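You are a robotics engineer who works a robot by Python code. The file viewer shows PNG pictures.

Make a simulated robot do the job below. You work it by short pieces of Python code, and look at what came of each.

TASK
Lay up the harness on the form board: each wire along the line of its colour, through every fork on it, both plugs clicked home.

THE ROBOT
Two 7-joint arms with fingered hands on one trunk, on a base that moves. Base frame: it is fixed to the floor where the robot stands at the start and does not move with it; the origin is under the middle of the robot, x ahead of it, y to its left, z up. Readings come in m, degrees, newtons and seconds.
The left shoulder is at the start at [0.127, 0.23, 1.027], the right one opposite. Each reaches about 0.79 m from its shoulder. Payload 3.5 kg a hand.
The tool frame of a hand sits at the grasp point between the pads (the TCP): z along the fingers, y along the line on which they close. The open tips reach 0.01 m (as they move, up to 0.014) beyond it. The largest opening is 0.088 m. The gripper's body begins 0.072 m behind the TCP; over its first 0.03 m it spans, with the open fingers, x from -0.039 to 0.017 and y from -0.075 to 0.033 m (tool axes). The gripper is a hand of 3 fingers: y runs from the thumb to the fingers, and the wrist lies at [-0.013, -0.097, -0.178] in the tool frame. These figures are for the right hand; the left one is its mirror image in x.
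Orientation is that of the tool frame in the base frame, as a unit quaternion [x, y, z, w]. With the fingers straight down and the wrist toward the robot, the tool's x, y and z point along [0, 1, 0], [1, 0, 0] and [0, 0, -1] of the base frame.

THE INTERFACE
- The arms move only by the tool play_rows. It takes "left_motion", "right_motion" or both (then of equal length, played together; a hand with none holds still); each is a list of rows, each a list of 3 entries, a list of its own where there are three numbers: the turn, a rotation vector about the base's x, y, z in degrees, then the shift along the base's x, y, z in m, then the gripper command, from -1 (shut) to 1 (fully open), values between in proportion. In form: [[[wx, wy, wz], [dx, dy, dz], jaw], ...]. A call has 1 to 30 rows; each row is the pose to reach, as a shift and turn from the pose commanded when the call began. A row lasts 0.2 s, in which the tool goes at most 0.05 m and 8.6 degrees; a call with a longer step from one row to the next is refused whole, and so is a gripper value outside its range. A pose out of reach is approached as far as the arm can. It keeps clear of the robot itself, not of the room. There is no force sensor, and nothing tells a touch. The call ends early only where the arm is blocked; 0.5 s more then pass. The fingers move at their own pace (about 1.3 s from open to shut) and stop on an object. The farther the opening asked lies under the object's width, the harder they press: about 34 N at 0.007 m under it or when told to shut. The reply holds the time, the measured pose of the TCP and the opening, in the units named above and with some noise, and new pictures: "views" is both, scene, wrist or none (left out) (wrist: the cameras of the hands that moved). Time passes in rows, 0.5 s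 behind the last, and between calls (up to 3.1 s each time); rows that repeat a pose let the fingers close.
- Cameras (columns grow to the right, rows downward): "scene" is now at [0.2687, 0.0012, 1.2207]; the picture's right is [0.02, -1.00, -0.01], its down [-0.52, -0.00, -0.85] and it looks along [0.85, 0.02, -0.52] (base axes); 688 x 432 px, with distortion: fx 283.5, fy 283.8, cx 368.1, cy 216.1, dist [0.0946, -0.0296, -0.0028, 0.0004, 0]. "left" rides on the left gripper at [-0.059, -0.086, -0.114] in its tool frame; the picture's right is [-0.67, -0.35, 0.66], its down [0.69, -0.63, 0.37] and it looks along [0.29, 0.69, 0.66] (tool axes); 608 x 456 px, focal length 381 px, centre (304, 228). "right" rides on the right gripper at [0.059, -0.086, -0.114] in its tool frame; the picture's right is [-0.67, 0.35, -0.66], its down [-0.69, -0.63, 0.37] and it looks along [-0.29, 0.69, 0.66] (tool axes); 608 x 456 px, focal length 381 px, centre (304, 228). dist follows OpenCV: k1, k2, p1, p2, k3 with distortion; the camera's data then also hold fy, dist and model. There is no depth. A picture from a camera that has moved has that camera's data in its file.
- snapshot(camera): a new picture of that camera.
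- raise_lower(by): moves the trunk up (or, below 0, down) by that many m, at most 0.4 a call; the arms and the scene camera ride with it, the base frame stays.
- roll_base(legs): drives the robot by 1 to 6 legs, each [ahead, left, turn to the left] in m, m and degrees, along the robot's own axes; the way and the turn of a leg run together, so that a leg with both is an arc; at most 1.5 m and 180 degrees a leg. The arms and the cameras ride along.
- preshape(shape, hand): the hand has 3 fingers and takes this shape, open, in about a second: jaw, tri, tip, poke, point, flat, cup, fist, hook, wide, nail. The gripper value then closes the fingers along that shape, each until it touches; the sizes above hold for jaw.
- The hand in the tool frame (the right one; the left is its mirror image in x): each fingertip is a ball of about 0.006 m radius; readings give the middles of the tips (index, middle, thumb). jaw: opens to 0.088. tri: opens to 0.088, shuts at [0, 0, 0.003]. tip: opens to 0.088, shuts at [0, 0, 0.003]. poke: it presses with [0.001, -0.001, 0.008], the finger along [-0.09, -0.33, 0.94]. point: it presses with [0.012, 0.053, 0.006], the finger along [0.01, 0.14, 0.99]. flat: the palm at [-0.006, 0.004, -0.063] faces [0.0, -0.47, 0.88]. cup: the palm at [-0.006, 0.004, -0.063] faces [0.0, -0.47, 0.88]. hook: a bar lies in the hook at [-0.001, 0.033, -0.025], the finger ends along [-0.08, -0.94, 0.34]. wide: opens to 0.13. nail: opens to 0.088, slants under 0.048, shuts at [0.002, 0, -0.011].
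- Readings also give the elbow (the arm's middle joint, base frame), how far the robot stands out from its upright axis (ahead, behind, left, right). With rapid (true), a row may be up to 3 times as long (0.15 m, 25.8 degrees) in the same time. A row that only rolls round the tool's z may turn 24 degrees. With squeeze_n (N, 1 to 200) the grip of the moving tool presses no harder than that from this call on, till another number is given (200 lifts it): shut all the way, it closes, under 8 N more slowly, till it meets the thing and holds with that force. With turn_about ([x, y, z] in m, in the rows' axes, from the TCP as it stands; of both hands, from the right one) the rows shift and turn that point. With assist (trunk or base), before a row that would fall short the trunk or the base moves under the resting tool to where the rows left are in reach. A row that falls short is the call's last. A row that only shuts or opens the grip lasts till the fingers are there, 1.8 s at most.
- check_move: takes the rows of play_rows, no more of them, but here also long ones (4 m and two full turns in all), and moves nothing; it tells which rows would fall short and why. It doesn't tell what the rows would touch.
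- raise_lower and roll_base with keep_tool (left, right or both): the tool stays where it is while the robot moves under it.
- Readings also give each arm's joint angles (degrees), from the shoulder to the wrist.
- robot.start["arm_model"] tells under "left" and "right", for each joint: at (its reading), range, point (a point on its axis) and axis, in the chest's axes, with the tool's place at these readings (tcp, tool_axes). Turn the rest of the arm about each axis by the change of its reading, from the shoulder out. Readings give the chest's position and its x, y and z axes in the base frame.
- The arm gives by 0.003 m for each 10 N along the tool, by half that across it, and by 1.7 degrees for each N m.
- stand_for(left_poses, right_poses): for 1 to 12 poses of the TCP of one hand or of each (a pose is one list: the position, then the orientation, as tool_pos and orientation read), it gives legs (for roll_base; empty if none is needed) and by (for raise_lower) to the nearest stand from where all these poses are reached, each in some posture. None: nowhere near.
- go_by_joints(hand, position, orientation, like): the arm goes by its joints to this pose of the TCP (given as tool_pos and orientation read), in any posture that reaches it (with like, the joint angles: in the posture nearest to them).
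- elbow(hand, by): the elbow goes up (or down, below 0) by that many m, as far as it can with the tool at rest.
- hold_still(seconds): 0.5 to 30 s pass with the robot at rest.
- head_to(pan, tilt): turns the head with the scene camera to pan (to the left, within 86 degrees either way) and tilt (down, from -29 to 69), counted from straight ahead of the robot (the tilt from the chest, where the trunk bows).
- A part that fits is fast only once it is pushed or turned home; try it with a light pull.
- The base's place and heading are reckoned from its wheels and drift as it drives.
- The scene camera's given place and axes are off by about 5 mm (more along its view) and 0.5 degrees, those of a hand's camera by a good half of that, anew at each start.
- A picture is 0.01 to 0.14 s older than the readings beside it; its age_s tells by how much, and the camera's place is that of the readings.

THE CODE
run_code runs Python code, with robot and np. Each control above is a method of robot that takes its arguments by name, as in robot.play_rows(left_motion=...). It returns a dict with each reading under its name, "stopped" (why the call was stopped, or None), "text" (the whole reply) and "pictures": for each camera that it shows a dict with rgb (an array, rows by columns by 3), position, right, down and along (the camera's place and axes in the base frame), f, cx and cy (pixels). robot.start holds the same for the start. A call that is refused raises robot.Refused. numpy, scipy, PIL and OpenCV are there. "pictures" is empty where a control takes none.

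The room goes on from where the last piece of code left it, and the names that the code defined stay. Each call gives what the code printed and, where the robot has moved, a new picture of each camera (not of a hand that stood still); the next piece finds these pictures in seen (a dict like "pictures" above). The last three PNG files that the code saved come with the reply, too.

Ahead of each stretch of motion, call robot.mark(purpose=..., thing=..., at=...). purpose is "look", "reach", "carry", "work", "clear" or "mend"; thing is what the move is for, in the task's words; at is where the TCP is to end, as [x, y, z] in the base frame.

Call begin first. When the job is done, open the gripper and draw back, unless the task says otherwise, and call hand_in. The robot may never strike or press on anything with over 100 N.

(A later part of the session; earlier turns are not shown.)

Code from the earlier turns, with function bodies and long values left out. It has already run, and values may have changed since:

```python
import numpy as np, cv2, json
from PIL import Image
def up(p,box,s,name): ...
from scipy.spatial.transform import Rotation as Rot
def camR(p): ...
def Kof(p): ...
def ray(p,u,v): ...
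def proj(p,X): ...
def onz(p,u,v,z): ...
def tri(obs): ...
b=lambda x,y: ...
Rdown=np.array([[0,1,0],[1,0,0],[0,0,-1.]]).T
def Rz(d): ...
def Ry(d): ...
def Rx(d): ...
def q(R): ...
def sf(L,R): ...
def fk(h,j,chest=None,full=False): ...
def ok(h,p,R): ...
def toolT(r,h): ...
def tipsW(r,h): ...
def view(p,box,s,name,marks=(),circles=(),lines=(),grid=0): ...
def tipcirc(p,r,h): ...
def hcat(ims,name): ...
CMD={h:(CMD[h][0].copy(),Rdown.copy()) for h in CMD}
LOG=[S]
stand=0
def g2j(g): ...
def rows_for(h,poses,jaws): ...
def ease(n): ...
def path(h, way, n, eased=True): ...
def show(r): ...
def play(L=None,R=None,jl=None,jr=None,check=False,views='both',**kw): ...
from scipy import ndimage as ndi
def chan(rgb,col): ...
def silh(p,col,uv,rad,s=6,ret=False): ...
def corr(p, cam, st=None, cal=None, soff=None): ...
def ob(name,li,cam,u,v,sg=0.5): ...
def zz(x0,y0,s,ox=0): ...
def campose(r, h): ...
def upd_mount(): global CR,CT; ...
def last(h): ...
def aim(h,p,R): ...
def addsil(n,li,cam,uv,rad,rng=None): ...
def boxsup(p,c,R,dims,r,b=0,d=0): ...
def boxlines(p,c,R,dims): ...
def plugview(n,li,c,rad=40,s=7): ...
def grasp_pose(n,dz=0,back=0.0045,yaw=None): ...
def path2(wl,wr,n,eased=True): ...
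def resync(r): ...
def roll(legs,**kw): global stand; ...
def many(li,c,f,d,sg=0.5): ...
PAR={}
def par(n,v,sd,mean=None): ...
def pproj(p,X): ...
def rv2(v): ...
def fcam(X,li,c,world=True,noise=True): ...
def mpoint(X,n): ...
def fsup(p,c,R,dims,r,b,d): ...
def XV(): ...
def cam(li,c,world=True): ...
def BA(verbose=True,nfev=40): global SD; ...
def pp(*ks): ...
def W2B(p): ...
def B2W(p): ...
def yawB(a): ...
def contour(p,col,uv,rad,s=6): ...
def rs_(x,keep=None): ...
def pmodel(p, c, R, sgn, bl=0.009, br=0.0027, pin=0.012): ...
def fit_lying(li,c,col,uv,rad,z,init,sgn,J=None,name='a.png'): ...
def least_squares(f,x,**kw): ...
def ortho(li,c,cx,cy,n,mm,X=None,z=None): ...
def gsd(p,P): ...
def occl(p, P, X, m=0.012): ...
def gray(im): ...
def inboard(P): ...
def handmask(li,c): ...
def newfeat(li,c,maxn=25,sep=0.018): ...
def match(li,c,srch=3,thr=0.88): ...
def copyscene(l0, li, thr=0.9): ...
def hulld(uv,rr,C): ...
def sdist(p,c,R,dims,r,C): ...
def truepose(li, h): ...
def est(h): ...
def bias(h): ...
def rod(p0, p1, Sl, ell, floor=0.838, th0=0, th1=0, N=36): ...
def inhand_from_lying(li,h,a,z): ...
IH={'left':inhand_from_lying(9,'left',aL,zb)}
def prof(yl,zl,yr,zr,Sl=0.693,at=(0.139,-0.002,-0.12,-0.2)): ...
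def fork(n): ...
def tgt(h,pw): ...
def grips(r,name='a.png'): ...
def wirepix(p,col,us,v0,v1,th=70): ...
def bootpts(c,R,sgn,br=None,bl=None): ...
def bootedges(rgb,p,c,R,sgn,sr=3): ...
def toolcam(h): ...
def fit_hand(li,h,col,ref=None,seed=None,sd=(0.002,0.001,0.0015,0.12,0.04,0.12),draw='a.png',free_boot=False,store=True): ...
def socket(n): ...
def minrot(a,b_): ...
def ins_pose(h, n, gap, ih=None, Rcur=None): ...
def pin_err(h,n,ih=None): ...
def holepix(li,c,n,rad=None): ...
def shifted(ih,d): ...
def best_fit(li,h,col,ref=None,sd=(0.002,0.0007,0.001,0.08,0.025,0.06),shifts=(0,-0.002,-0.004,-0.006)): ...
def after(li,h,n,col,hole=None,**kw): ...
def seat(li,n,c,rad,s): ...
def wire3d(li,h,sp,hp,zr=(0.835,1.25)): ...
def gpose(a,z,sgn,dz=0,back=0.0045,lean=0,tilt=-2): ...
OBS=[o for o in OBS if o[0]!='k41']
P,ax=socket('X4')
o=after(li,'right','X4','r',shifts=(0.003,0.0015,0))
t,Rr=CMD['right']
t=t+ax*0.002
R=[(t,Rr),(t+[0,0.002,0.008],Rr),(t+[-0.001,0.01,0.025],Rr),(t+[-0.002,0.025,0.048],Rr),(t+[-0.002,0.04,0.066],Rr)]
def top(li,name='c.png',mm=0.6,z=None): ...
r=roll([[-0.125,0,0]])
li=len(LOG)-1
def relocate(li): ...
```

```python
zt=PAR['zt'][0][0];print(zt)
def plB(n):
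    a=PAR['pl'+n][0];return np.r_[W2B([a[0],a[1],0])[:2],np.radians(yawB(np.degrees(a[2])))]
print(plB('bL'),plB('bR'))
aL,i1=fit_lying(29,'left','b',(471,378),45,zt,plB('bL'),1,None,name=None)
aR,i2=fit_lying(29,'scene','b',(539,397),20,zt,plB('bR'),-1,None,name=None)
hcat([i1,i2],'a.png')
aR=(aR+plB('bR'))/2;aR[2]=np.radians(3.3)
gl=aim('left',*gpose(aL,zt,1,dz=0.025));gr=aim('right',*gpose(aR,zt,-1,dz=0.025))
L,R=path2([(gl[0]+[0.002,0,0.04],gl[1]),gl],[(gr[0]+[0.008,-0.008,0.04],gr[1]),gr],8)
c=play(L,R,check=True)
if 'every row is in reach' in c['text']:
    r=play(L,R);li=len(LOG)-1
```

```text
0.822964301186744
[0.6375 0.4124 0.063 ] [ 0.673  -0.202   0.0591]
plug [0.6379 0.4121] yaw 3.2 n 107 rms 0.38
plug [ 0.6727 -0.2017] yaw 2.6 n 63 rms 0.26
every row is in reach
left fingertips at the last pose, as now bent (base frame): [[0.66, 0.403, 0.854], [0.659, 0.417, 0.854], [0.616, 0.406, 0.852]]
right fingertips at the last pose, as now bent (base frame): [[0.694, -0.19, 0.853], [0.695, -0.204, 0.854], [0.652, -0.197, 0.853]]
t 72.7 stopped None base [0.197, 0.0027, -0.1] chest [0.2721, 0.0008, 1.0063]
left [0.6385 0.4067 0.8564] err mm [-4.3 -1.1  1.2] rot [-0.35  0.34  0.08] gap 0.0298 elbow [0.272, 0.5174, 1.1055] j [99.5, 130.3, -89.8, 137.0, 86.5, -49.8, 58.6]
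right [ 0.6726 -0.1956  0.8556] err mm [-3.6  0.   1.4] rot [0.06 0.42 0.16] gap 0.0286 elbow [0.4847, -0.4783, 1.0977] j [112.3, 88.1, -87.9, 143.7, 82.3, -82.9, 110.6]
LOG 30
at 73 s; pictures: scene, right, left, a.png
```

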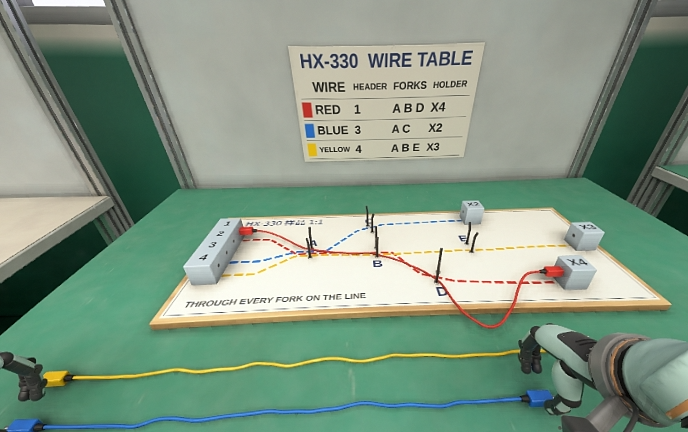

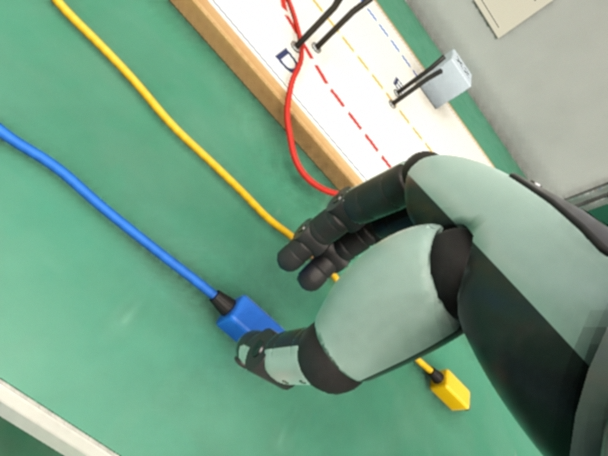

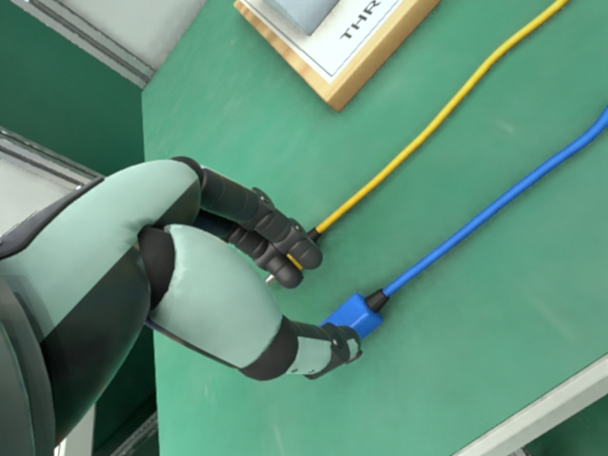

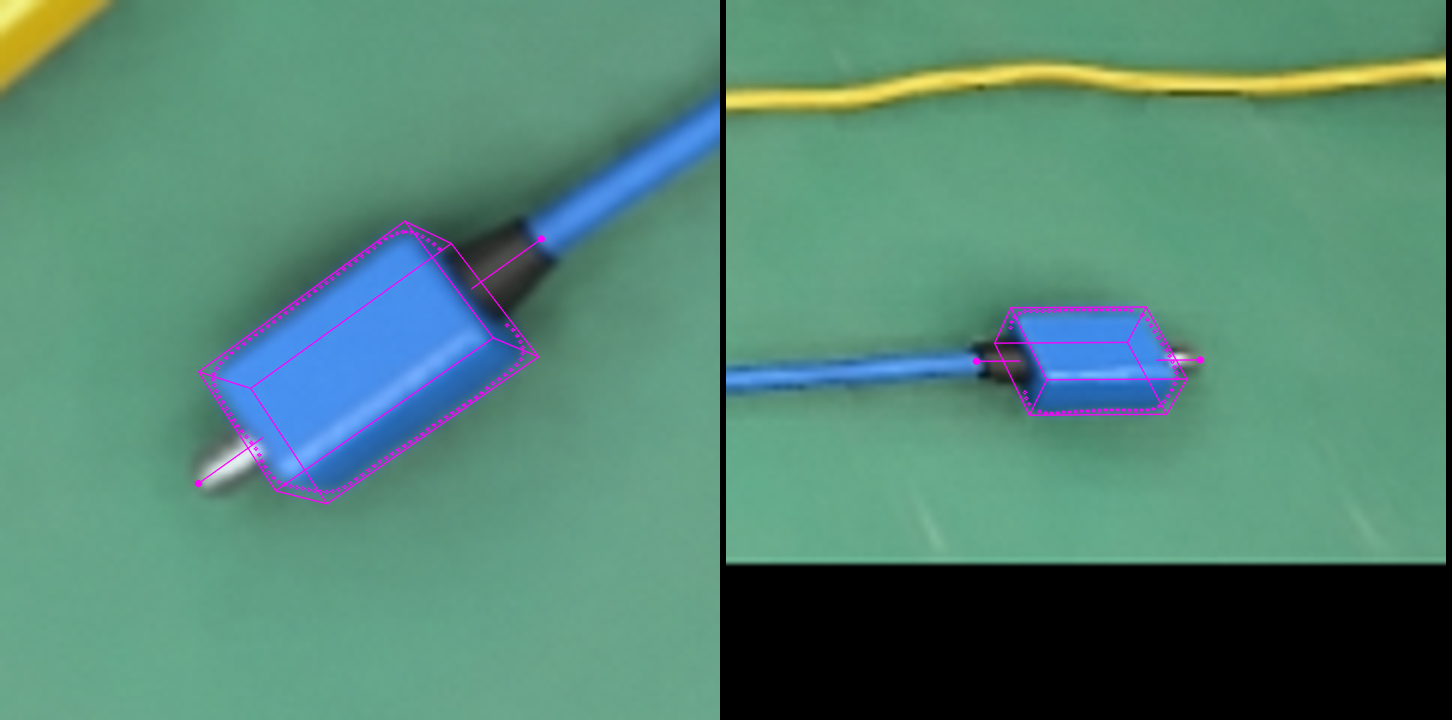

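```python
aL2,i1=fit_lying(li,'left','b',(357,315),48,zt,aL,1,None,name=None)
aR2,i2=fit_lying(li,'right','b',(240,315),48,zt,aR,-1,None,name=None)
hcat([i1,i2],'a.png')
def rel_aim(h,g,li):
    # command from the hand camera's own view in x, y; both readings in z
    t,R=campose(LOG[li],h);t2,R2=toolT(LOG[li],h);t=np.r_[t[:2],(t[2]+t2[2])/2];Rm=Rot.from_matrix([R,R2]).mean().as_matrix()
    print(h,'step',np.round((g[0]-t)*1000,1));return CMD[h][0]+g[0]-t,g[1]@Rm.T@CMD[h][1]
def gp(a,a0,z,sgn):
    a=np.r_[a[:2],(a[2]+a0[2])/2];t,R=gpose(a,z,sgn);return t+R[:,1]*0.0018,R
gl=rel_aim('left',gp(aL2,aL,zt,1),li);gr=rel_aim('right',gp(aR2,aR,zt,-1),li)
L,R=path2([gl],[gr],4)
r=play(L+[gl],R+[gr],[g2j(0.03)]*4+[-1],[g2j(0.03)]*4+[-1],squeeze_n=9);li=len(LOG)-1
ims=[]
for h,a,sg,uv in(('left',aL2,1,(322,295)),('right',aR2,-1,(278,295))):
    print(r[h+'_fingertips'],campose(r,h)[0],toolT(r,h)[0])
    a,im=fit_lying(li,h,'b',uv,45,zt,a,sg,None,name=None);IH[h]=inhand_from_lying(li,h,a,zt);o,im=best_fit(li,h,'b',shifts=(0,));ims.append(im)
hcat(ims,'b.png')
```

```text
plug [0.6366 0.4119] yaw 3.0 n 78 rms 0.13
plug [ 0.674  -0.2012] yaw 3.9 n 82 rms 0.18
left step [ -0.3   0.3 -24.3]
right step [  0.8  -1.1 -23.8]
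t 75.4 stopped None base [0.197, 0.0027, -0.1] chest [0.2721, 0.0009, 1.0062]
left [0.6376 0.4077 0.8314] err mm [-4.9 -0.4  0.5] rot [-0.04  0.1  -0.05] gap 0.0122 elbow [0.2806, 0.5131, 1.103] j [97.4, 128.8, -93.7, 137.4, 77.2, -45.3, 62.2]
right [ 0.6743 -0.1966  0.832 ] err mm [-2.7  0.1  1.6] rot [-0.1   0.21  0.24] gap 0.0071 elbow [0.4882, -0.4834, 1.0827] j [107.9, 87.1, -89.0, 143.9, 75.5, -81.4, 112.0]
LOG 31
[[-0.0054, 0.0096, 0.0032], [0.0094, 0.0103, 0.0027], [0.0001, -0.0117, 0.002]] [0.639  0.409  0.8332] [0.6376 0.4077 0.8314]
plug [0.6379 0.4128] yaw 3.5 n 63 rms 0.12
left shift mm [ 0. -0.  0.] roll,yaw,pitch [ 1.3 -0.   0.2] [] n 63 37 rms 0.28 
 centre [ 0.0039 -0.0011  0.0034] axis [ 1.     -0.0108 -0.0022] pin tip [ 0.0269 -0.0014  0.0033] sd [0.2 0.5 0.6] fingers mid y -0.0009
[[0.0047, 0.0083, 0.0042], [-0.0088, 0.0107, 0.003], [-0.0013, -0.0126, 0.0028]] [ 0.6759 -0.1984  0.8334] [ 0.6743 -0.1966  0.832 ]
plug [ 0.6748 -0.2035] yaw 8.8 n 65 rms 0.19
right shift mm [ 0.3 -0.5 -0.5] roll,yaw,pitch [ 1.5  0.  -0.3] [] n 64 39 rms 0.37 
 centre [-0.0047 -0.0021  0.003 ] axis [-0.9962  0.0852  0.0029] pin tip [-0.0277 -0.0001  0.0031] sd [0.2 0.5 0.7] fingers mid y -0.0016
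at 75 s; pictures: scene, right, left, a.png, b.png
```

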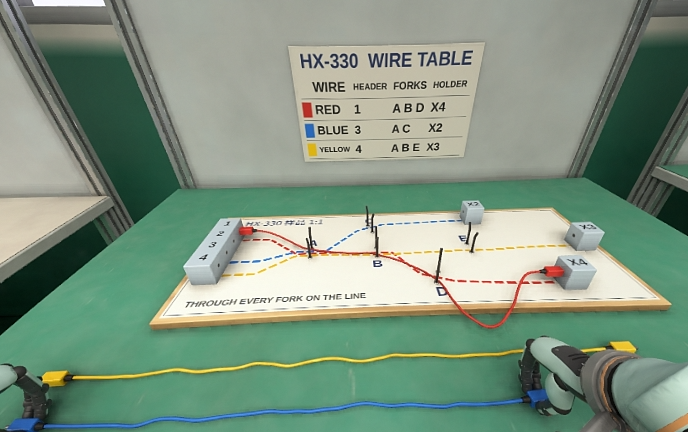

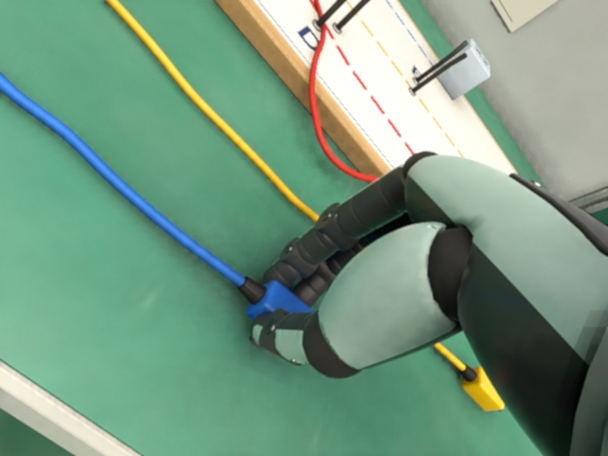

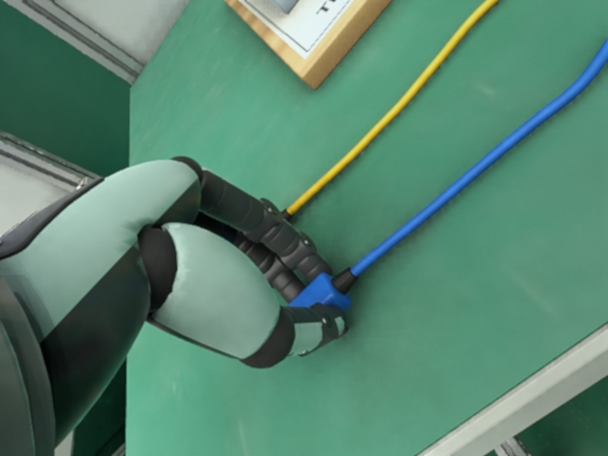

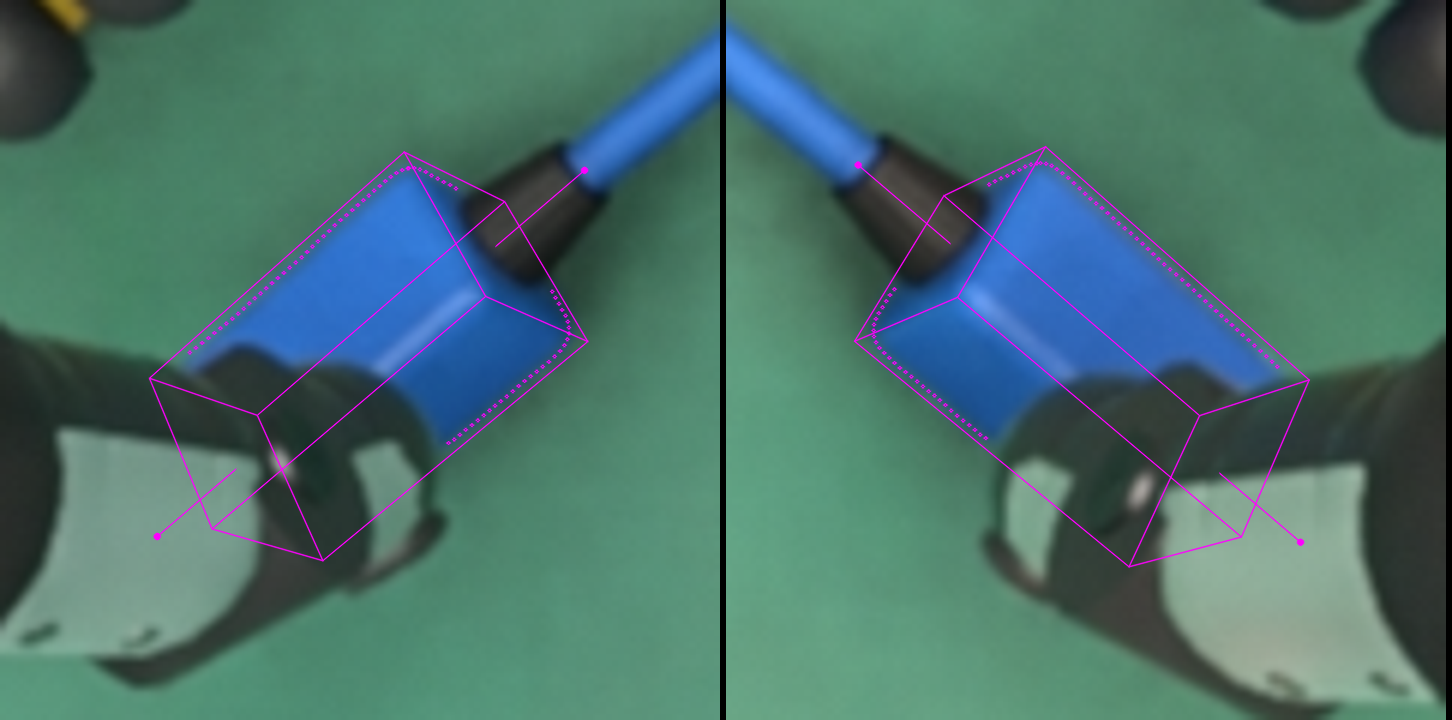

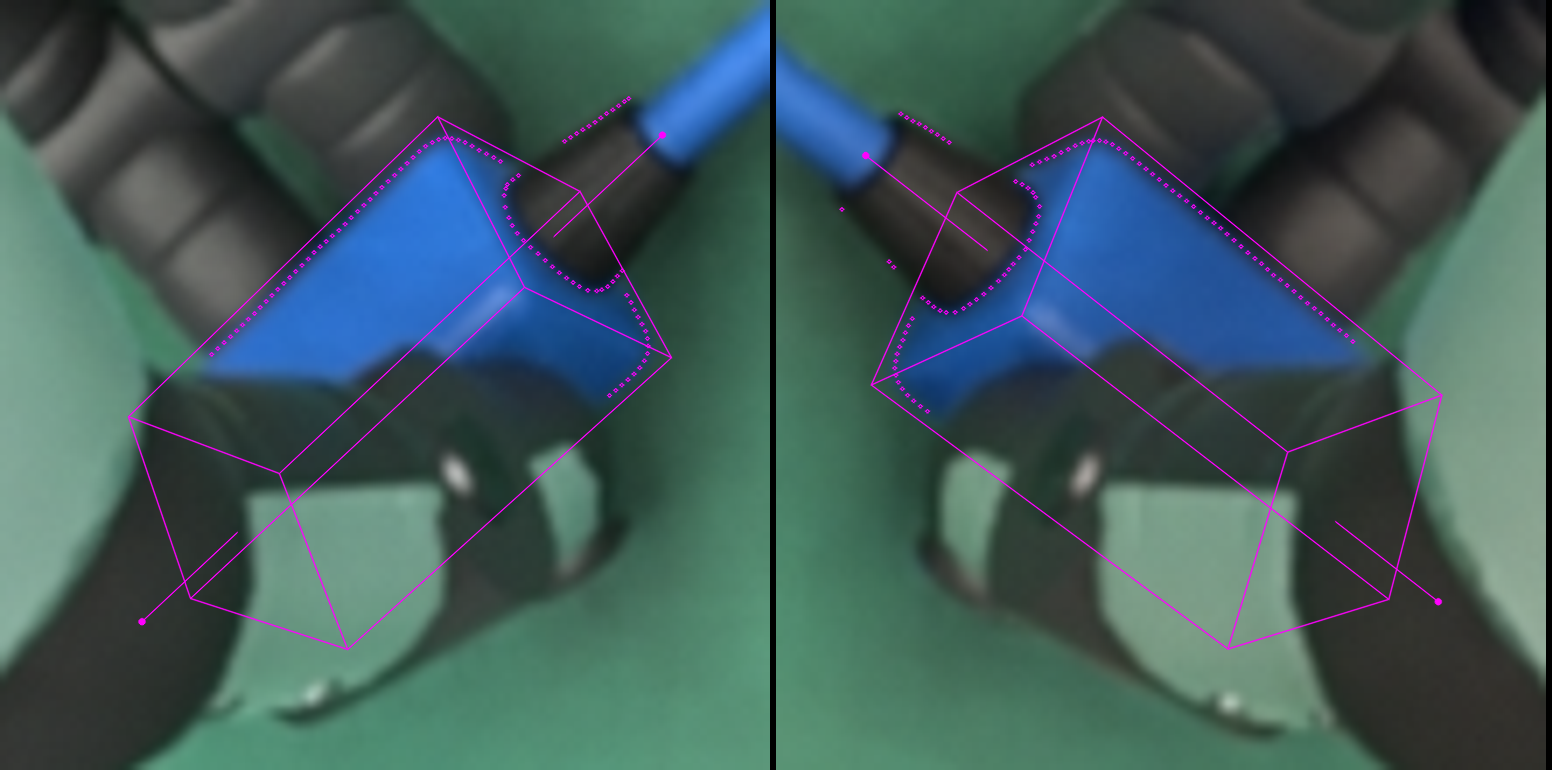

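```python
for x in(1.07,1.1,1.13,1.16,1.2,1.25):
    r_=robot.stand_for(right_poses=[[x,-0.2,0.865]+q(Rz(3)@Ry(-2)@Rdown)],left_poses=[[x-0.15,0.27,0.865]+q(Rz(3)@Ry(-2)@Rdown)]);print(x,r_['legs'],r_['by'])
for bx in(0.37,0.385,0.40):
    d=np.array([bx-0.197,0,0])
    print(bx,[int(ok('right',np.array(p)-d,Rz(y)@Ry(t)@Rdown)[0]) for p,y,t in(([1.081,-0.197,0.865],3,-2),([1.081,-0.197,0.865],-2,-2),([1.081,-0.197,0.865],3,-8),([1.10,-0.09,1.0],20,-2),([1.10,-0.09,1.0],20,-15),([1.10,-0.09,1.06],20,-15),([1.12,-0.11,1.06],20,-25))])
```

```text
1.07 [[0.225, 0.0, 0.0]] 0.0
1.1 [[0.225, 0.0, 0.0]] 0.0
1.13 [[0.225, 0.0, 0.0]] 0.0
1.16 [[0.225, 0.0, 0.0], [0.0, 0.0, 15.0]] 0.0
1.2 [[0.225, 0.0, 0.0], [0.0, 0.0, 15.0]] 0.0
1.25 [[0.225, 0.0, 0.0], [0.0, 0.0, 15.0]] 0.0
0.37 [1, 1, 1, 0, 0, 0, 0]
0.385 [1, 1, 1, 0, 0, 0, 0]
0.4 [1, 1, 1, 0, 1, 0, 1]
at 75 s; pictures: scene
```

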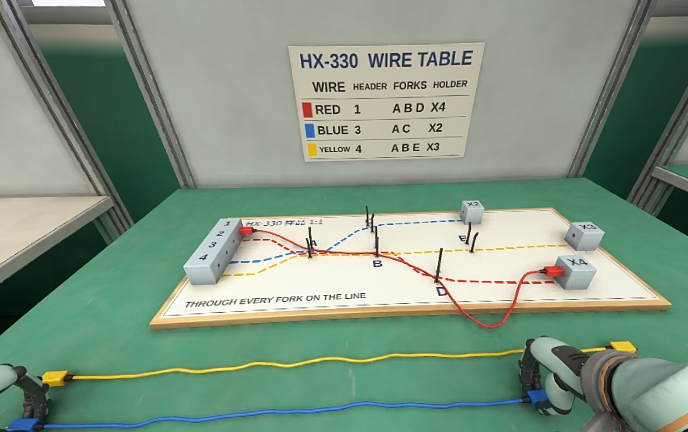

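```python
def reach(h,poses):
    ps=[(np.array(p,float),R) for p,R in poses];r_=robot.check_move(**{h+'_motion':rows_for(h,ps,[-1]*len(ps))});return r_['text'].split('\n')[0][:200]
for bx in(0.385,0.40):
    d=np.array([bx-0.197,0,0])
    for p,y,t in(([1.081,-0.197,0.865],3,-2),([1.10,-0.09,1.0],20,-2),([1.10,-0.09,1.06],20,-2),([1.10,-0.09,1.06],20,-15),([1.12,-0.11,1.06],10,-15),([1.12,-0.11,1.06],20,-25)):
        print(bx,p,y,t,reach('right',[(np.array([0.68,-0.2,1.0]),CMD['right'][1]),(np.array(p)-d,Rz(y)@Ry(t)@Rdown)]))
def prof2(sl,zl,sr,zr,Sl=0.574,dAC=0.155):
    P=rod(np.array([-sl,zl-0.004]),[dAC+sr,zr-0.004],Sl,0.04)
    print((sl,zl,sr,zr),'min z %.3f at s %.3f'%(P[:,1].min(),P[P[:,1].argmin(),0]),'z at A,C',np.round([np.interp(a,*P.T) for a in(0,dAC)],3))
for s in[(0.14,1.06,0.10,1.08),(0.16,1.06,0.10,1.08),(0.18,1.06,0.10,1.06),(0.2,1.04,0.10,1.06),(0.12,1.0,0.09,1.02),(0.12,0.98,0.09,1.02),(0.12,0.94,0.09,1.04),(0.12,0.9,0.09,1.05),(0.12,0.865,0.09,1.06),(0.12,0.865,0.08,1.04)]: prof2(*s)
```

```text
0.385 [1.081, -0.197, 0.865] 3 -2 every row is in reach
0.385 [1.1, -0.09, 1.0] 20 -2 every row is in reach
0.385 [1.1, -0.09, 1.06] 20 -2 every row is in reach
0.385 [1.1, -0.09, 1.06] 20 -15 every row is in reach
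0.385 [1.12, -0.11, 1.06] 10 -15 every row is in reach
0.385 [1.12, -0.11, 1.06] 20 -25 every row is in reach
0.4 [1.081, -0.197, 0.865] 3 -2 every row is in reach
0.4 [1.1, -0.09, 1.0] 20 -2 every row is in reach
0.4 [1.1, -0.09, 1.06] 20 -2 every row is in reach
0.4 [1.1, -0.09, 1.06] 20 -15 every row is in reach
0.4 [1.12, -0.11, 1.06] 10 -15 every row is in reach
0.4 [1.12, -0.11, 1.06] 20 -25 every row is in reach
(0.14, 1.06, 0.1, 1.08) min z 0.878 at s 0.048 z at A,C [0.891 0.927]
(0.16, 1.06, 0.1, 1.08) min z 0.887 at s 0.038 z at A,C [0.895 0.94 ]
(0.18, 1.06, 0.1, 1.06) min z 0.887 at s 0.037 z at A,C [0.893 0.938]
(0.2, 1.04, 0.1, 1.06) min z 0.889 at s 0.017 z at A,C [0.891 0.946]
(0.12, 1.0, 0.09, 1.02) min z 0.837 at s 0.008 z at A,C [0.838 0.844]
(0.12, 0.98, 0.09, 1.02) min z 0.837 at s 0.131 z at A,C [0.838 0.839]
(0.12, 0.94, 0.09, 1.04) min z 0.837 at s -0.010 z at A,C [0.838 0.838]
(0.12, 0.9, 0.09, 1.05) min z 0.837 at s 0.179 z at A,C [0.838 0.838]
(0.12, 0.865, 0.09, 1.06) min z 0.837 at s 0.179 z at A,C [0.838 0.838]
(0.12, 0.865, 0.08, 1.04) min z 0.837 at s 0.211 z at A,C [0.838 0.838]
at 75 s; pictures: scene
```

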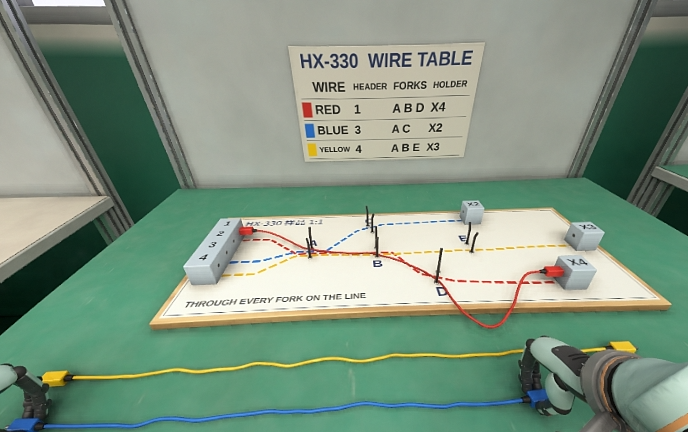

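```python
adv=np.array([0.188,0,0])
L,R=path2([(tgt('left',[0.634,0.392,0.95]),None),(tgt('left',np.array([0.836,0.322,1.07])-adv),None)],[(tgt('right',[0.68,-0.18,0.95]),None),(tgt('right',np.array([1.105,-0.113,1.07])-adv),None)],15)
print(np.round([np.linalg.norm(l[0]-r_[0]) for l,r_ in zip(L,R)],3),np.linalg.norm(CMD['left'][0]-CMD['right'][0]))
c=play(L,R,check=True)
if 'every row is in reach' in c['text']:
    robot.mark(purpose='carry',thing='blue wire into forks A and C',at=[0.92,0.26,0.865])
    r=play(L,R);grips(r)
```

```text
[0.602 0.597 0.591 0.583 0.574 0.563 0.551 0.539 0.528 0.519 0.512 0.508 0.507 0.508 0.509] 0.605833853371561
every row is in reach
left fingertips at the last pose, as now bent (base frame): [[0.662, 0.317, 1.067], [0.662, 0.331, 1.067], [0.64, 0.321, 1.067]]
right fingertips at the last pose, as now bent (base frame): [[0.927, -0.108, 1.066], [0.929, -0.122, 1.067], [0.906, -0.115, 1.066]]
t 79.6 stopped None base [0.197, 0.0027, -0.1] chest [0.2736, 0.002, 1.0042]
left [0.6517 0.321  1.0698] err mm [-4.6 -1.   1.2] rot [-0.04  0.1  -0.05] gap 0.0106 elbow [0.3692, 0.5161, 1.112] j [109.7, 109.8, -46.1, 123.4, 134.2, -108.4, 83.3]
right [ 0.92   -0.1129  1.0693] err mm [-1.4  0.1  1.6] rot [-0.25  0.04  0.24] gap 0.0056 elbow [0.5958, -0.2963, 1.1446] j [130.3, 46.9, -78.3, 58.5, 111.8, -91.9, 65.2]
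LOG 32
[[-0.006, 0.0098, 0.0026], [0.0094, 0.0103, 0.0027], [0.0001, -0.0117, 0.002]]
[[0.0047, 0.0083, 0.0042], [-0.0088, 0.0107, 0.003], [-0.0004, -0.0136, 0.003]]
at 80 s; pictures: scene, right, left, a.png
```

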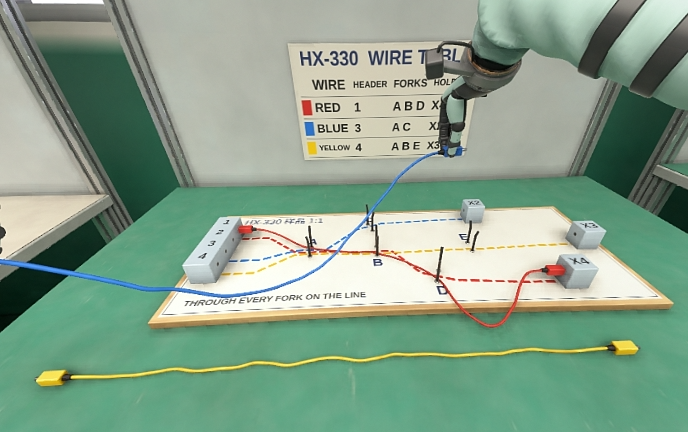

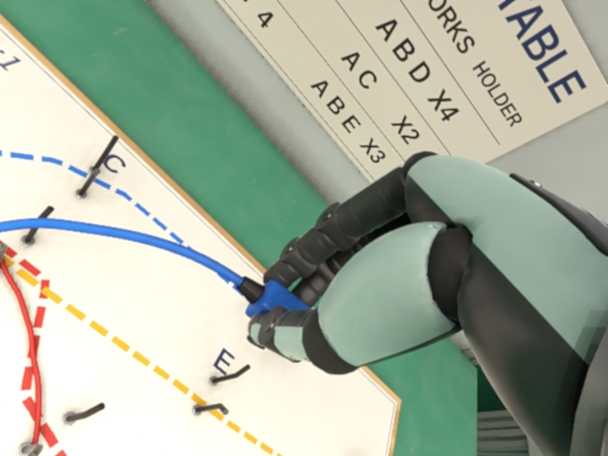

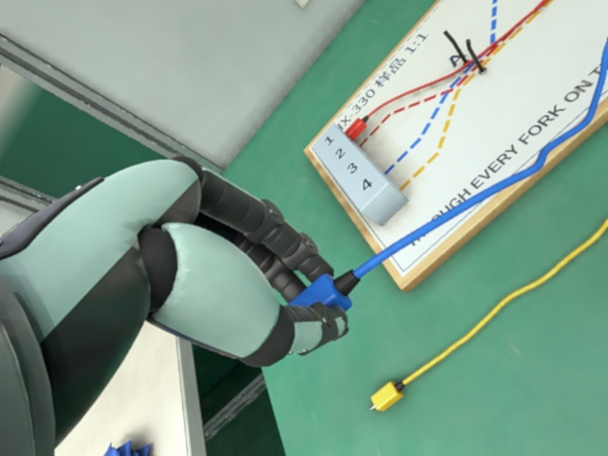

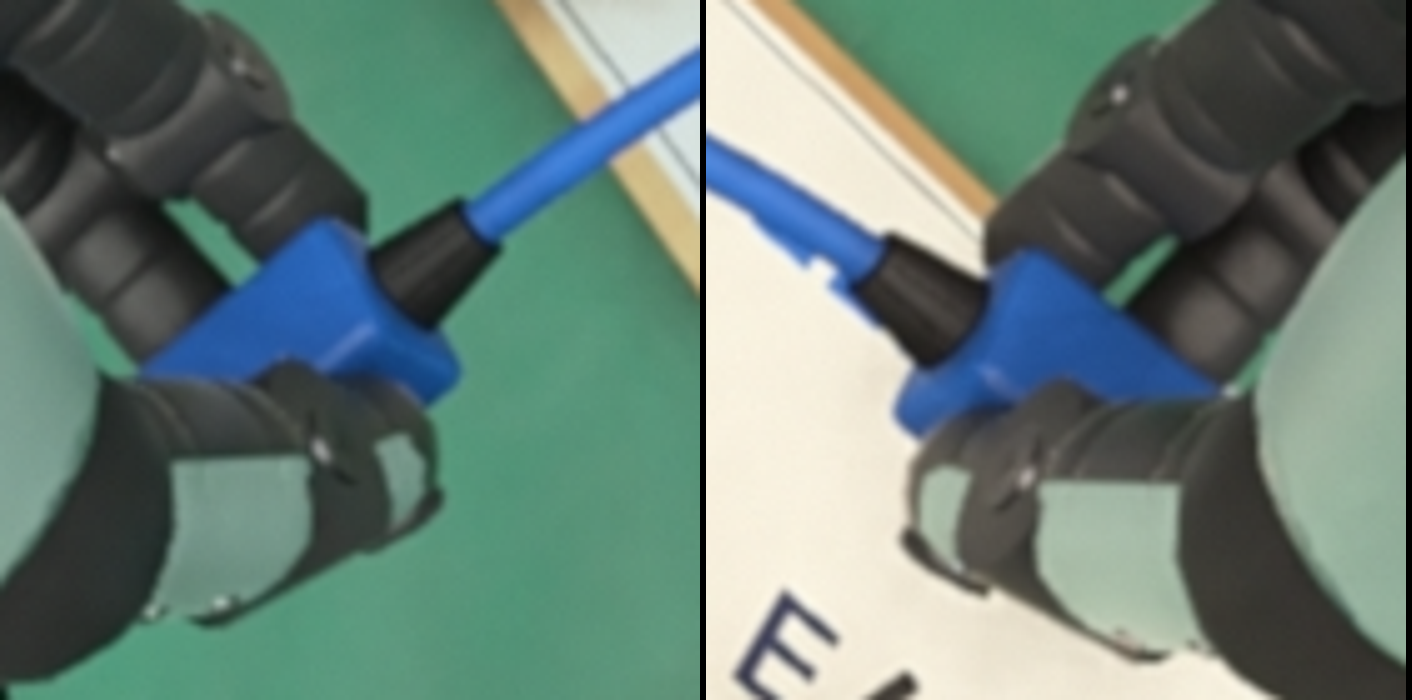

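```python
def onplane(p,uvs,a,b_):
    a=np.array([*a,0.]);n=np.cross(np.array([*b_,0.])-a,[0,0,1]);out=[]
    for u,v in uvs:
        o,d=ray(p,u,v);out.append(o+d*((a-o)@n)/(d@n))
    return np.array(out)
Q=onplane(cam(32,'scene',False),[(170,290),(220,294),(260,294),(290,284),(320,266),(345,240)],(0.653,0.283),(0.916,-0.075));print(Q)
if Q[:,2].min()>0.91:
    r=roll([[0.188,0,0]]);li=len(LOG)-1
    par(f'st{stand}',PAR[f'st{stand-1}'][0],0.03);relocate(li);grips(r)
```

```text
[[0.6974 0.2225 0.9863]
 [0.7211 0.1903 0.9541]
 [0.7458 0.1567 0.927 ]
 [0.7698 0.124  0.9208]
 [0.7983 0.0852 0.9289]
 [0.8253 0.0484 0.9573]]
t 82.0 stopped None base [0.3884, -0.0025, -0.2] chest [0.4603, 0.0011, 1.004]
left [0.8388 0.3217 1.0701] err mm [-9.5  5.7  1.5] rot [-0.12  0.02  0.05] gap 0.0107 elbow [0.5582, 0.5141, 1.1146] j [109.7, 109.9, -46.1, 123.5, 134.2, -108.3, 83.3]
right [ 1.1041 -0.1129  1.0718] err mm [-8.5  6.6  4.1] rot [-0.1   0.04  0.67] gap 0.0056 elbow [0.7796, -0.298, 1.1487] j [130.4, 47.0, -78.3, 58.7, 111.9, -92.0, 65.4]
LOG 33 [0.762, 0.241, 0.587, 0.362]
match 33 scene 37 [-0.5  1. ] [0.5 0.2]
match 33 scene 35 [-0. -0.] [0.1 0.1]
match 33 left 19 [ 0.4 -0.1] [0.1 0.1]
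match 33 right 0  
cost 279.4 n 3552 it 3
[(('Ant', 8, 'left'), 2.2), (('sil', 'rL', 0, 'scene'), 2.6), (('sil', 'rL', 1, 'left'), 2.3), (('sil', 'rR', 2, 'right'), 3.3), (('sil', 'rL', 2, 'left'), 3.2), (('prior', 'v15left'), 2.8), (('prior', 'v19right'), 2.6), (('prior', 'v26right'), 2.4)]
st3 [-0.0029 -0.0014  0.0014] sd [0.0006 0.0012 0.0012]
[[-0.0053, 0.0103, 0.0034], [0.0094, 0.0103, 0.0027], [0.0001, -0.0117, 0.002]]
[[0.0047, 0.0083, 0.0042], [-0.0088, 0.0107, 0.003], [-0.0004, -0.0136, 0.003]]
at 82 s; pictures: scene, right, left, a.png
```

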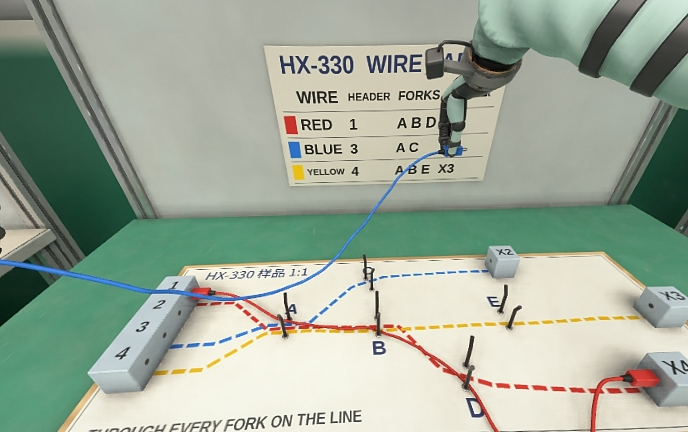

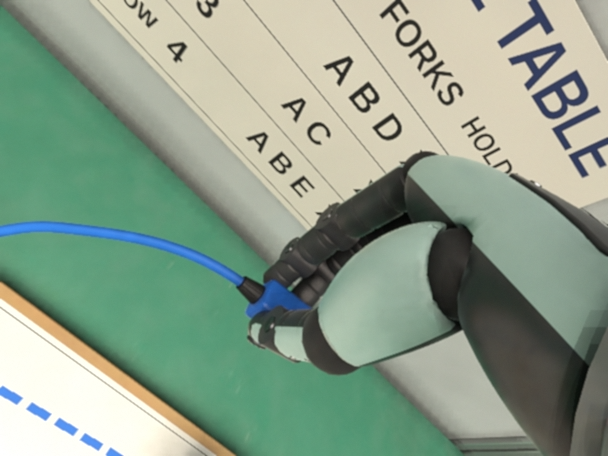

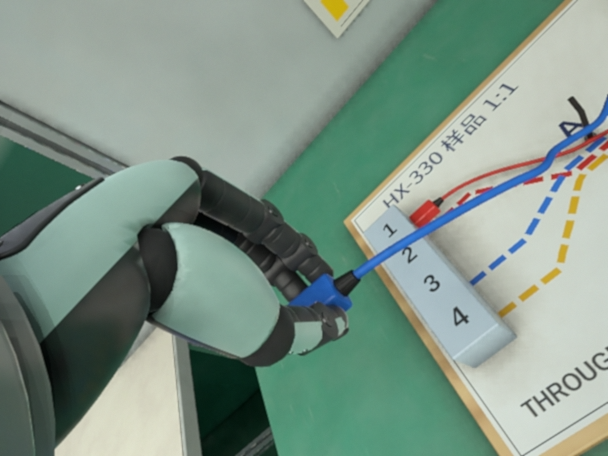

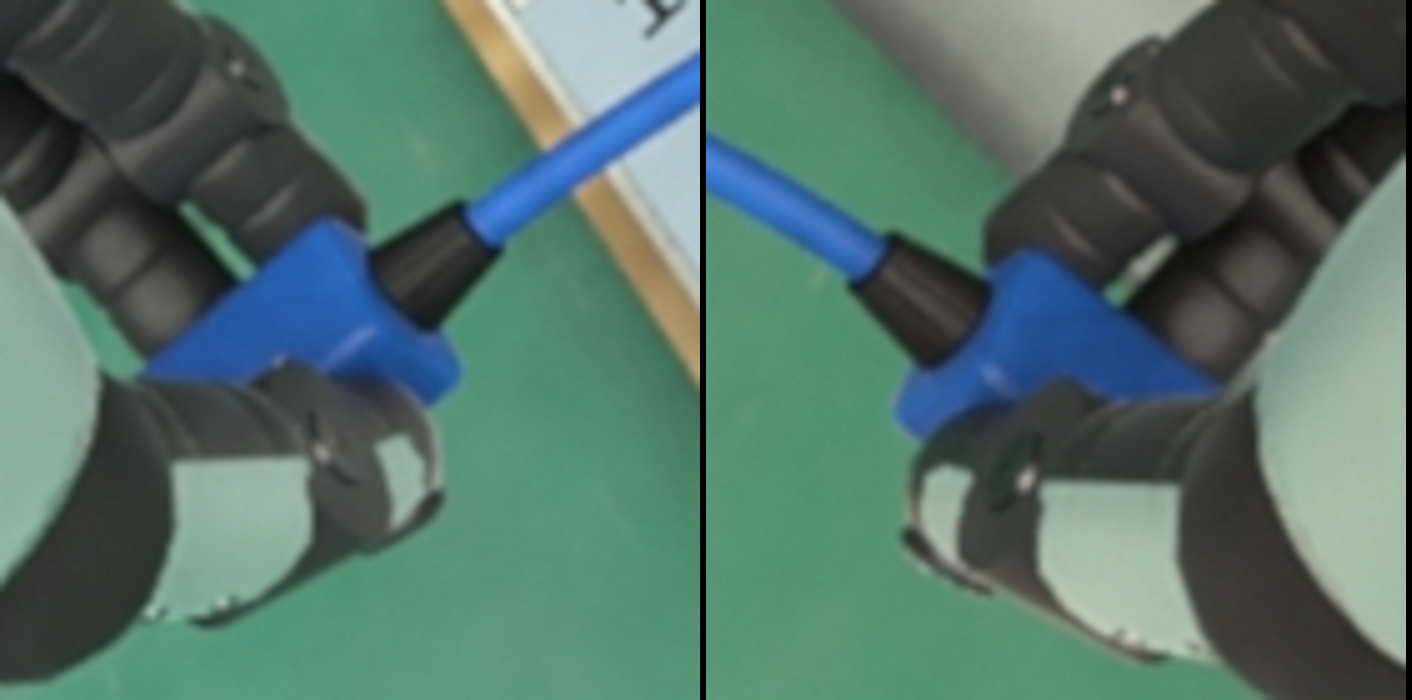

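```python
def trace(p,col,a,b_,n=14,w=40,th=40):
    # centre of the coloured wire across the line a-b
    ch=chan(p['rgb'],col)-(0 if col!='b' else 0);a=np.array(a,float);b_=np.array(b_,float);d=(b_-a)/np.linalg.norm(b_-a);N=np.array([-d[1],d[0]]);ts=np.arange(-w,w+.1,0.25);out=[]
    for s in np.linspace(0,1,n):
        P=a+s*(b_-a)+ts[:,None]*N;v=ndi.map_coordinates(ch,P[:,::-1].T,order=1);m=v>th;lab,k=ndi.label(m)
        if k: j=1+np.argmax([v[lab==i+1].sum() for i in range(k)]);out.append((P[lab==j]*v[lab==j,None]).sum(0)/v[lab==j].sum())
    return np.array(out)
P=LOG[33]['pictures']
sp=np.vstack([trace(P['scene'],'b',(100,280),(230,298),7,10),trace(P['scene'],'b',(245,297),(320,275),6,12),trace(P['scene'],'b',(330,265),(400,178),6,12)])
hp=np.vstack([trace(P['left'],'b',(365,268),(530,175),8,12),[(543,166),(552,152),(570,141),(590,130),(603,113),(607,100)]])
A0,C0=fork('A'),fork('C');dd=(C0-A0)/np.linalg.norm(C0-A0);nn=np.array([-dd[1],dd[0]])
W=wire3d(33,'left',sp[:11],hp);print(np.c_[W,(W[:,:2]-A0)@dd,(W[:,:2]-A0)@nn])
hr=trace(P['right'],'b',(2,232),(235,270),14,30);W=wire3d(33,'right',sp[13:],hr);print(np.c_[W,(W[:,:2]-A0)@dd,(W[:,:2]-A0)@nn])
Q=onplane(cam(33,'scene'),sp,A0,C0);print(np.c_[(Q[:,:2]-A0)@dd,Q[:,2]].T)
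view(P['left'],(440,60,608,240),5,'a.png',marks=hp);
```

```text
[[ 0.8306  0.2229  1.0509  0.2203 -0.1351 -0.0413]
 [ 0.8397  0.2193  1.0373  0.2016 -0.1267 -0.0361]
 [ 0.8498  0.2151  1.0214  0.6409 -0.1174 -0.0305]
 [ 0.8478  0.1939  1.0231  0.2986 -0.1015 -0.0446]
 [ 0.8581  0.1846  1.0104  0.4634 -0.088  -0.0419]
 [ 0.8708  0.1759  0.9925  0.6134 -0.0734 -0.0369]
 [ 0.887   0.1652  0.9743  2.425  -0.0551 -0.0302]
 [ 0.8986  0.1585  0.9648 10.2589 -0.0428 -0.0248]
 [ 0.9159  0.1493  0.9514 21.0067 -0.0252 -0.0164]
 [ 0.9365  0.1394  0.9377 34.0399 -0.0049 -0.0057]
 [ 0.9603  0.128   0.9249 49.4478  0.0184  0.0066]]
[[  1.1079   0.1099   0.835  178.7471   0.1206   0.1145]
 [  1.1614   0.0826   0.835   85.9045   0.1744   0.1413]
 [  1.1461   0.0462   0.8895  64.9286   0.1946   0.1074]
 [  1.1102   0.0143   0.9509  46.1243   0.1989   0.0596]
 [  1.083   -0.011    0.9998  22.1577   0.2031   0.0226]
 [  1.0743  -0.0327   1.0344   0.1707   0.2154   0.0028]]
[[-0.1462 -0.1352 -0.1234 -0.1081 -0.092  -0.0749 -0.0543 -0.0411 -0.0231 -0.0038  0.0167  0.0385  0.0612  0.0713  0.1004  0.1286  0.1568  0.1851  0.2129]
 [ 1.0254  1.0136  1.0001  0.9905  0.9781  0.9622  0.9482  0.9429  0.9365  0.9324  0.931   0.9299  0.9333  0.9379  0.9544  0.9736  0.9937  1.0145  1.036 ]]
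at 82 s; pictures: a.png
```

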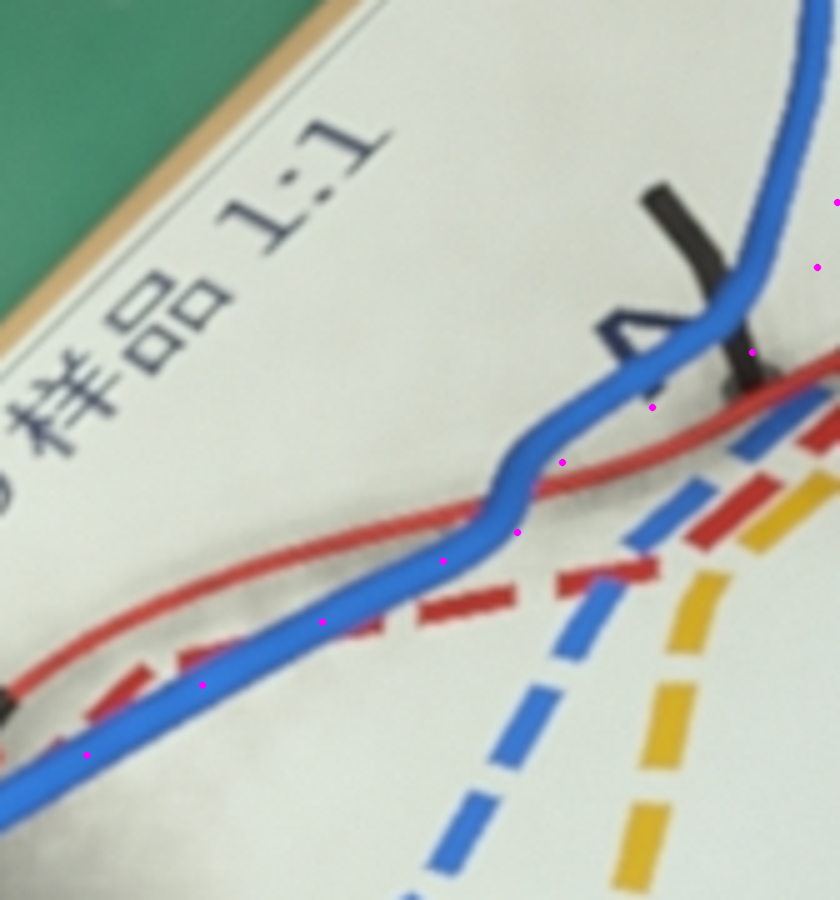

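```python
f=zz(440,60,5)
hp=np.vstack([trace(P['left'],'b',(365,268),(430,228),4,12),[f(*xy) for xy in[(90,752),(320,618),(440,557),(497,523),(517,470),(550,432),(640,375),(720,320),(755,272),(785,170),(812,70),(818,5)]],trace(P['left'],'b',(604,55),(604,5),4,10)])
W=wire3d(33,'left',sp[:14],hp);print(np.c_[W,(W[:,:2]-A0)@dd,(W[:,:2]-A0)@nn])
view(P['left'],(440,0,608,240),4,'a.png',marks=list(hp),circles=[(*proj(cam(33,'left'),x),1.5) for x in Q]);
```

```text
[[ 0.8325  0.2253  1.0491  0.2748 -0.1359 -0.0383]
 [ 0.8421  0.2222  1.0349  0.9273 -0.1276 -0.0324]
 [ 0.8528  0.2183  1.0184  0.2898 -0.1182 -0.0262]
 [ 0.8635  0.2095  1.0071  0.3065 -0.1047 -0.0228]
 [ 0.8637  0.1897  1.0046  0.4533 -0.0887 -0.0344]
 [ 0.8768  0.1807  0.9862  0.3281 -0.0737 -0.0292]
 [ 0.8918  0.1686  0.9692  0.1917 -0.055  -0.0243]
 [ 0.9013  0.1602  0.962   0.2316 -0.0426 -0.0216]
 [ 0.9137  0.1481  0.9536  0.2219 -0.0255 -0.0189]
 [ 0.9281  0.1353  0.9462  0.1178 -0.0067 -0.015 ]
 [ 0.9427  0.1208  0.9418  0.1975  0.0137 -0.0118]
 [ 0.966   0.1075  0.9308 13.808   0.0382 -0.001 ]
 [ 0.9949  0.0934  0.9206 33.8004  0.0667  0.0138]
 [ 1.0103  0.087   0.9177 45.3938  0.081   0.0225]]
at 82 s; pictures: a.png
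```

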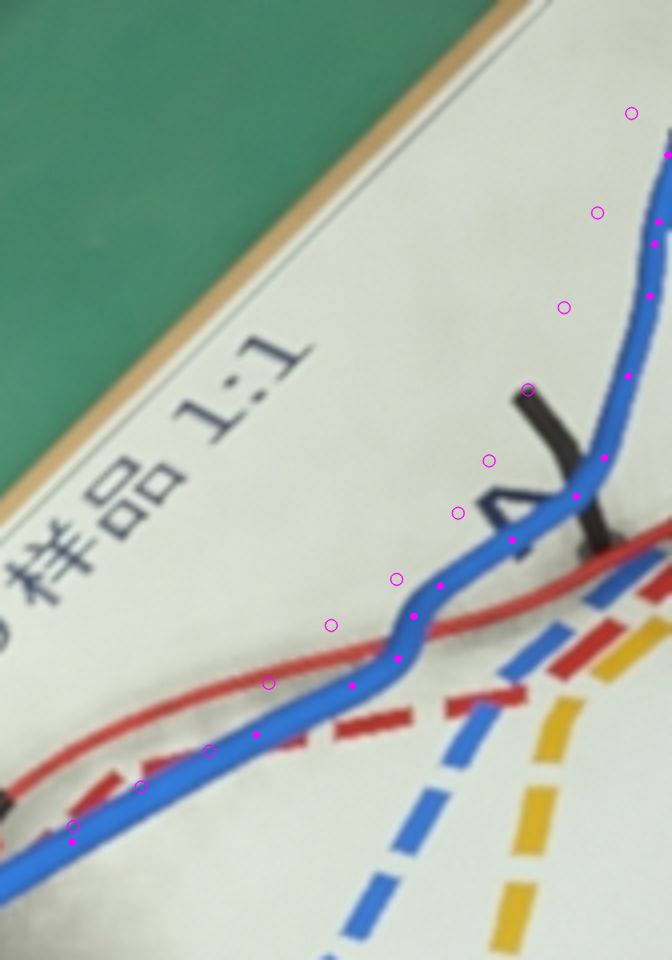

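```python
def prof3(pl,pr,Sl=0.574):
    a=np.array(pl)+[0,-0.019,-0.0035];b_=np.array(pr)+[-0.004,0.018,-0.0035];sa,sb=(a[:2]-A0)@dd,(b_[:2]-A0)@dd;D=np.linalg.norm((b_-a)[:2])
    Pp=rod(np.array([0,a[2]]),[D,b_[2]],Sl,0.045);s=sa+Pp[:,0]*(sb-sa)/D
    print(pl,pr,'n ends %.3f %.3f'%((a[:2]-A0)@nn,(b_[:2]-A0)@nn),'min z %.3f'%Pp[:,1].min(),'z at A,C',np.round([np.interp(x,s,Pp[:,1]) for x in(0,0.155)],3))
print(B2W(est('left')[0]),B2W(est('right')[0]))
for Sl in(0.566,0.574): prof3([0.835,0.321,1.07],[1.101,-0.113,1.071],Sl)
for pl,pr in[([0.858,0.33,1.05],[1.101,-0.113,1.05]),([0.866,0.318,1.02],[1.101,-0.113,1.02]),([0.875,0.30,0.99],[1.101,-0.113,1.0]),([0.875,0.30,0.99],[1.101,-0.113,1.02]),([0.885,0.28,0.96],[1.103,-0.12,1.01]),([0.921,0.262,0.865],[1.082,-0.19,0.98])]: prof3(pl,pr,0.568)
```

```text
[0.8348 0.3213 1.0706] [ 1.101  -0.1133  1.0708]
[0.835, 0.321, 1.07] [1.101, -0.113, 1.071] n ends 0.009 -0.016 min z 0.930 z at A,C [0.934 0.964]
[0.835, 0.321, 1.07] [1.101, -0.113, 1.071] n ends 0.009 -0.016 min z 0.923 z at A,C [0.928 0.959]
[0.858, 0.33, 1.05] [1.101, -0.113, 1.05] n ends 0.033 -0.016 min z 0.904 z at A,C [0.91  0.938]
[0.866, 0.318, 1.02] [1.101, -0.113, 1.02] n ends 0.032 -0.016 min z 0.865 z at A,C [0.873 0.898]
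[0.875, 0.3, 0.99] [1.101, -0.113, 1.0] n ends 0.029 -0.016 min z 0.838 z at A,C [0.843 0.857]
[0.875, 0.3, 0.99] [1.101, -0.113, 1.02] n ends 0.029 -0.016 min z 0.838 z at A,C [0.849 0.875]
[0.885, 0.28, 0.96] [1.103, -0.12, 1.01] n ends 0.025 -0.019 min z 0.838 z at A,C [0.838 0.839]
[0.921, 0.262, 0.865] [1.082, -0.19, 0.98] n ends 0.043 -0.077 min z 0.837 z at A,C [0.838 0.838]
at 82 s; pictures: none, as the robot has not moved
```

```python
L,R=path2([(tgt('left',p),None) for p in([0.858,0.33,1.052],[0.866,0.318,1.02],[0.877,0.297,0.982])],[(tgt('right',p),None) for p in([1.101,-0.113,1.052],[1.101,-0.113,1.02],[1.101,-0.114,0.997])],9)
c=play(L,R,check=True)
if 'every row is in reach' in c['text']:
    r=play(L,R);li=len(LOG)-1;grips(r)
    view(r['pictures']['scene'],(200,190,460,370),6,'b.png');
```

```text
every row is in reach
left fingertips at the last pose, as now bent (base frame): [[0.89, 0.292, 0.979], [0.891, 0.306, 0.979], [0.868, 0.296, 0.979]]
right fingertips at the last pose, as now bent (base frame): [[1.112, -0.109, 0.993], [1.115, -0.122, 0.994], [1.092, -0.115, 0.993]]
t 85.3 stopped None base [0.3883, -0.0025, -0.2] chest [0.4607, 0.0009, 1.0039]
left [0.881  0.2956 0.98  ] err mm [-9.4  3.9 -0. ] rot [-0.12  0.02  0.05] gap 0.0098 elbow [0.5848, 0.5129, 1.1001] j [98.7, 105.2, -51.8, 129.9, 113.4, -92.2, 85.5]
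right [ 1.1043 -0.1146  0.9962] err mm [-8.3  5.7  2.3] rot [-0.02  0.13  0.67] gap 0.0056 elbow [0.7859, -0.3255, 1.1193] j [123.2, 50.7, -79.6, 70.4, 104.1, -84.5, 70.7]
LOG 34
[[-0.0053, 0.0103, 0.0034], [0.009, 0.0111, 0.0034], [0.0001, -0.0117, 0.002]]
[[0.0047, 0.0083, 0.0042], [-0.0088, 0.0107, 0.003], [0.0003, -0.0119, 0.0033]]
at 85 s; pictures: scene, right, left, a.png, b.png
```

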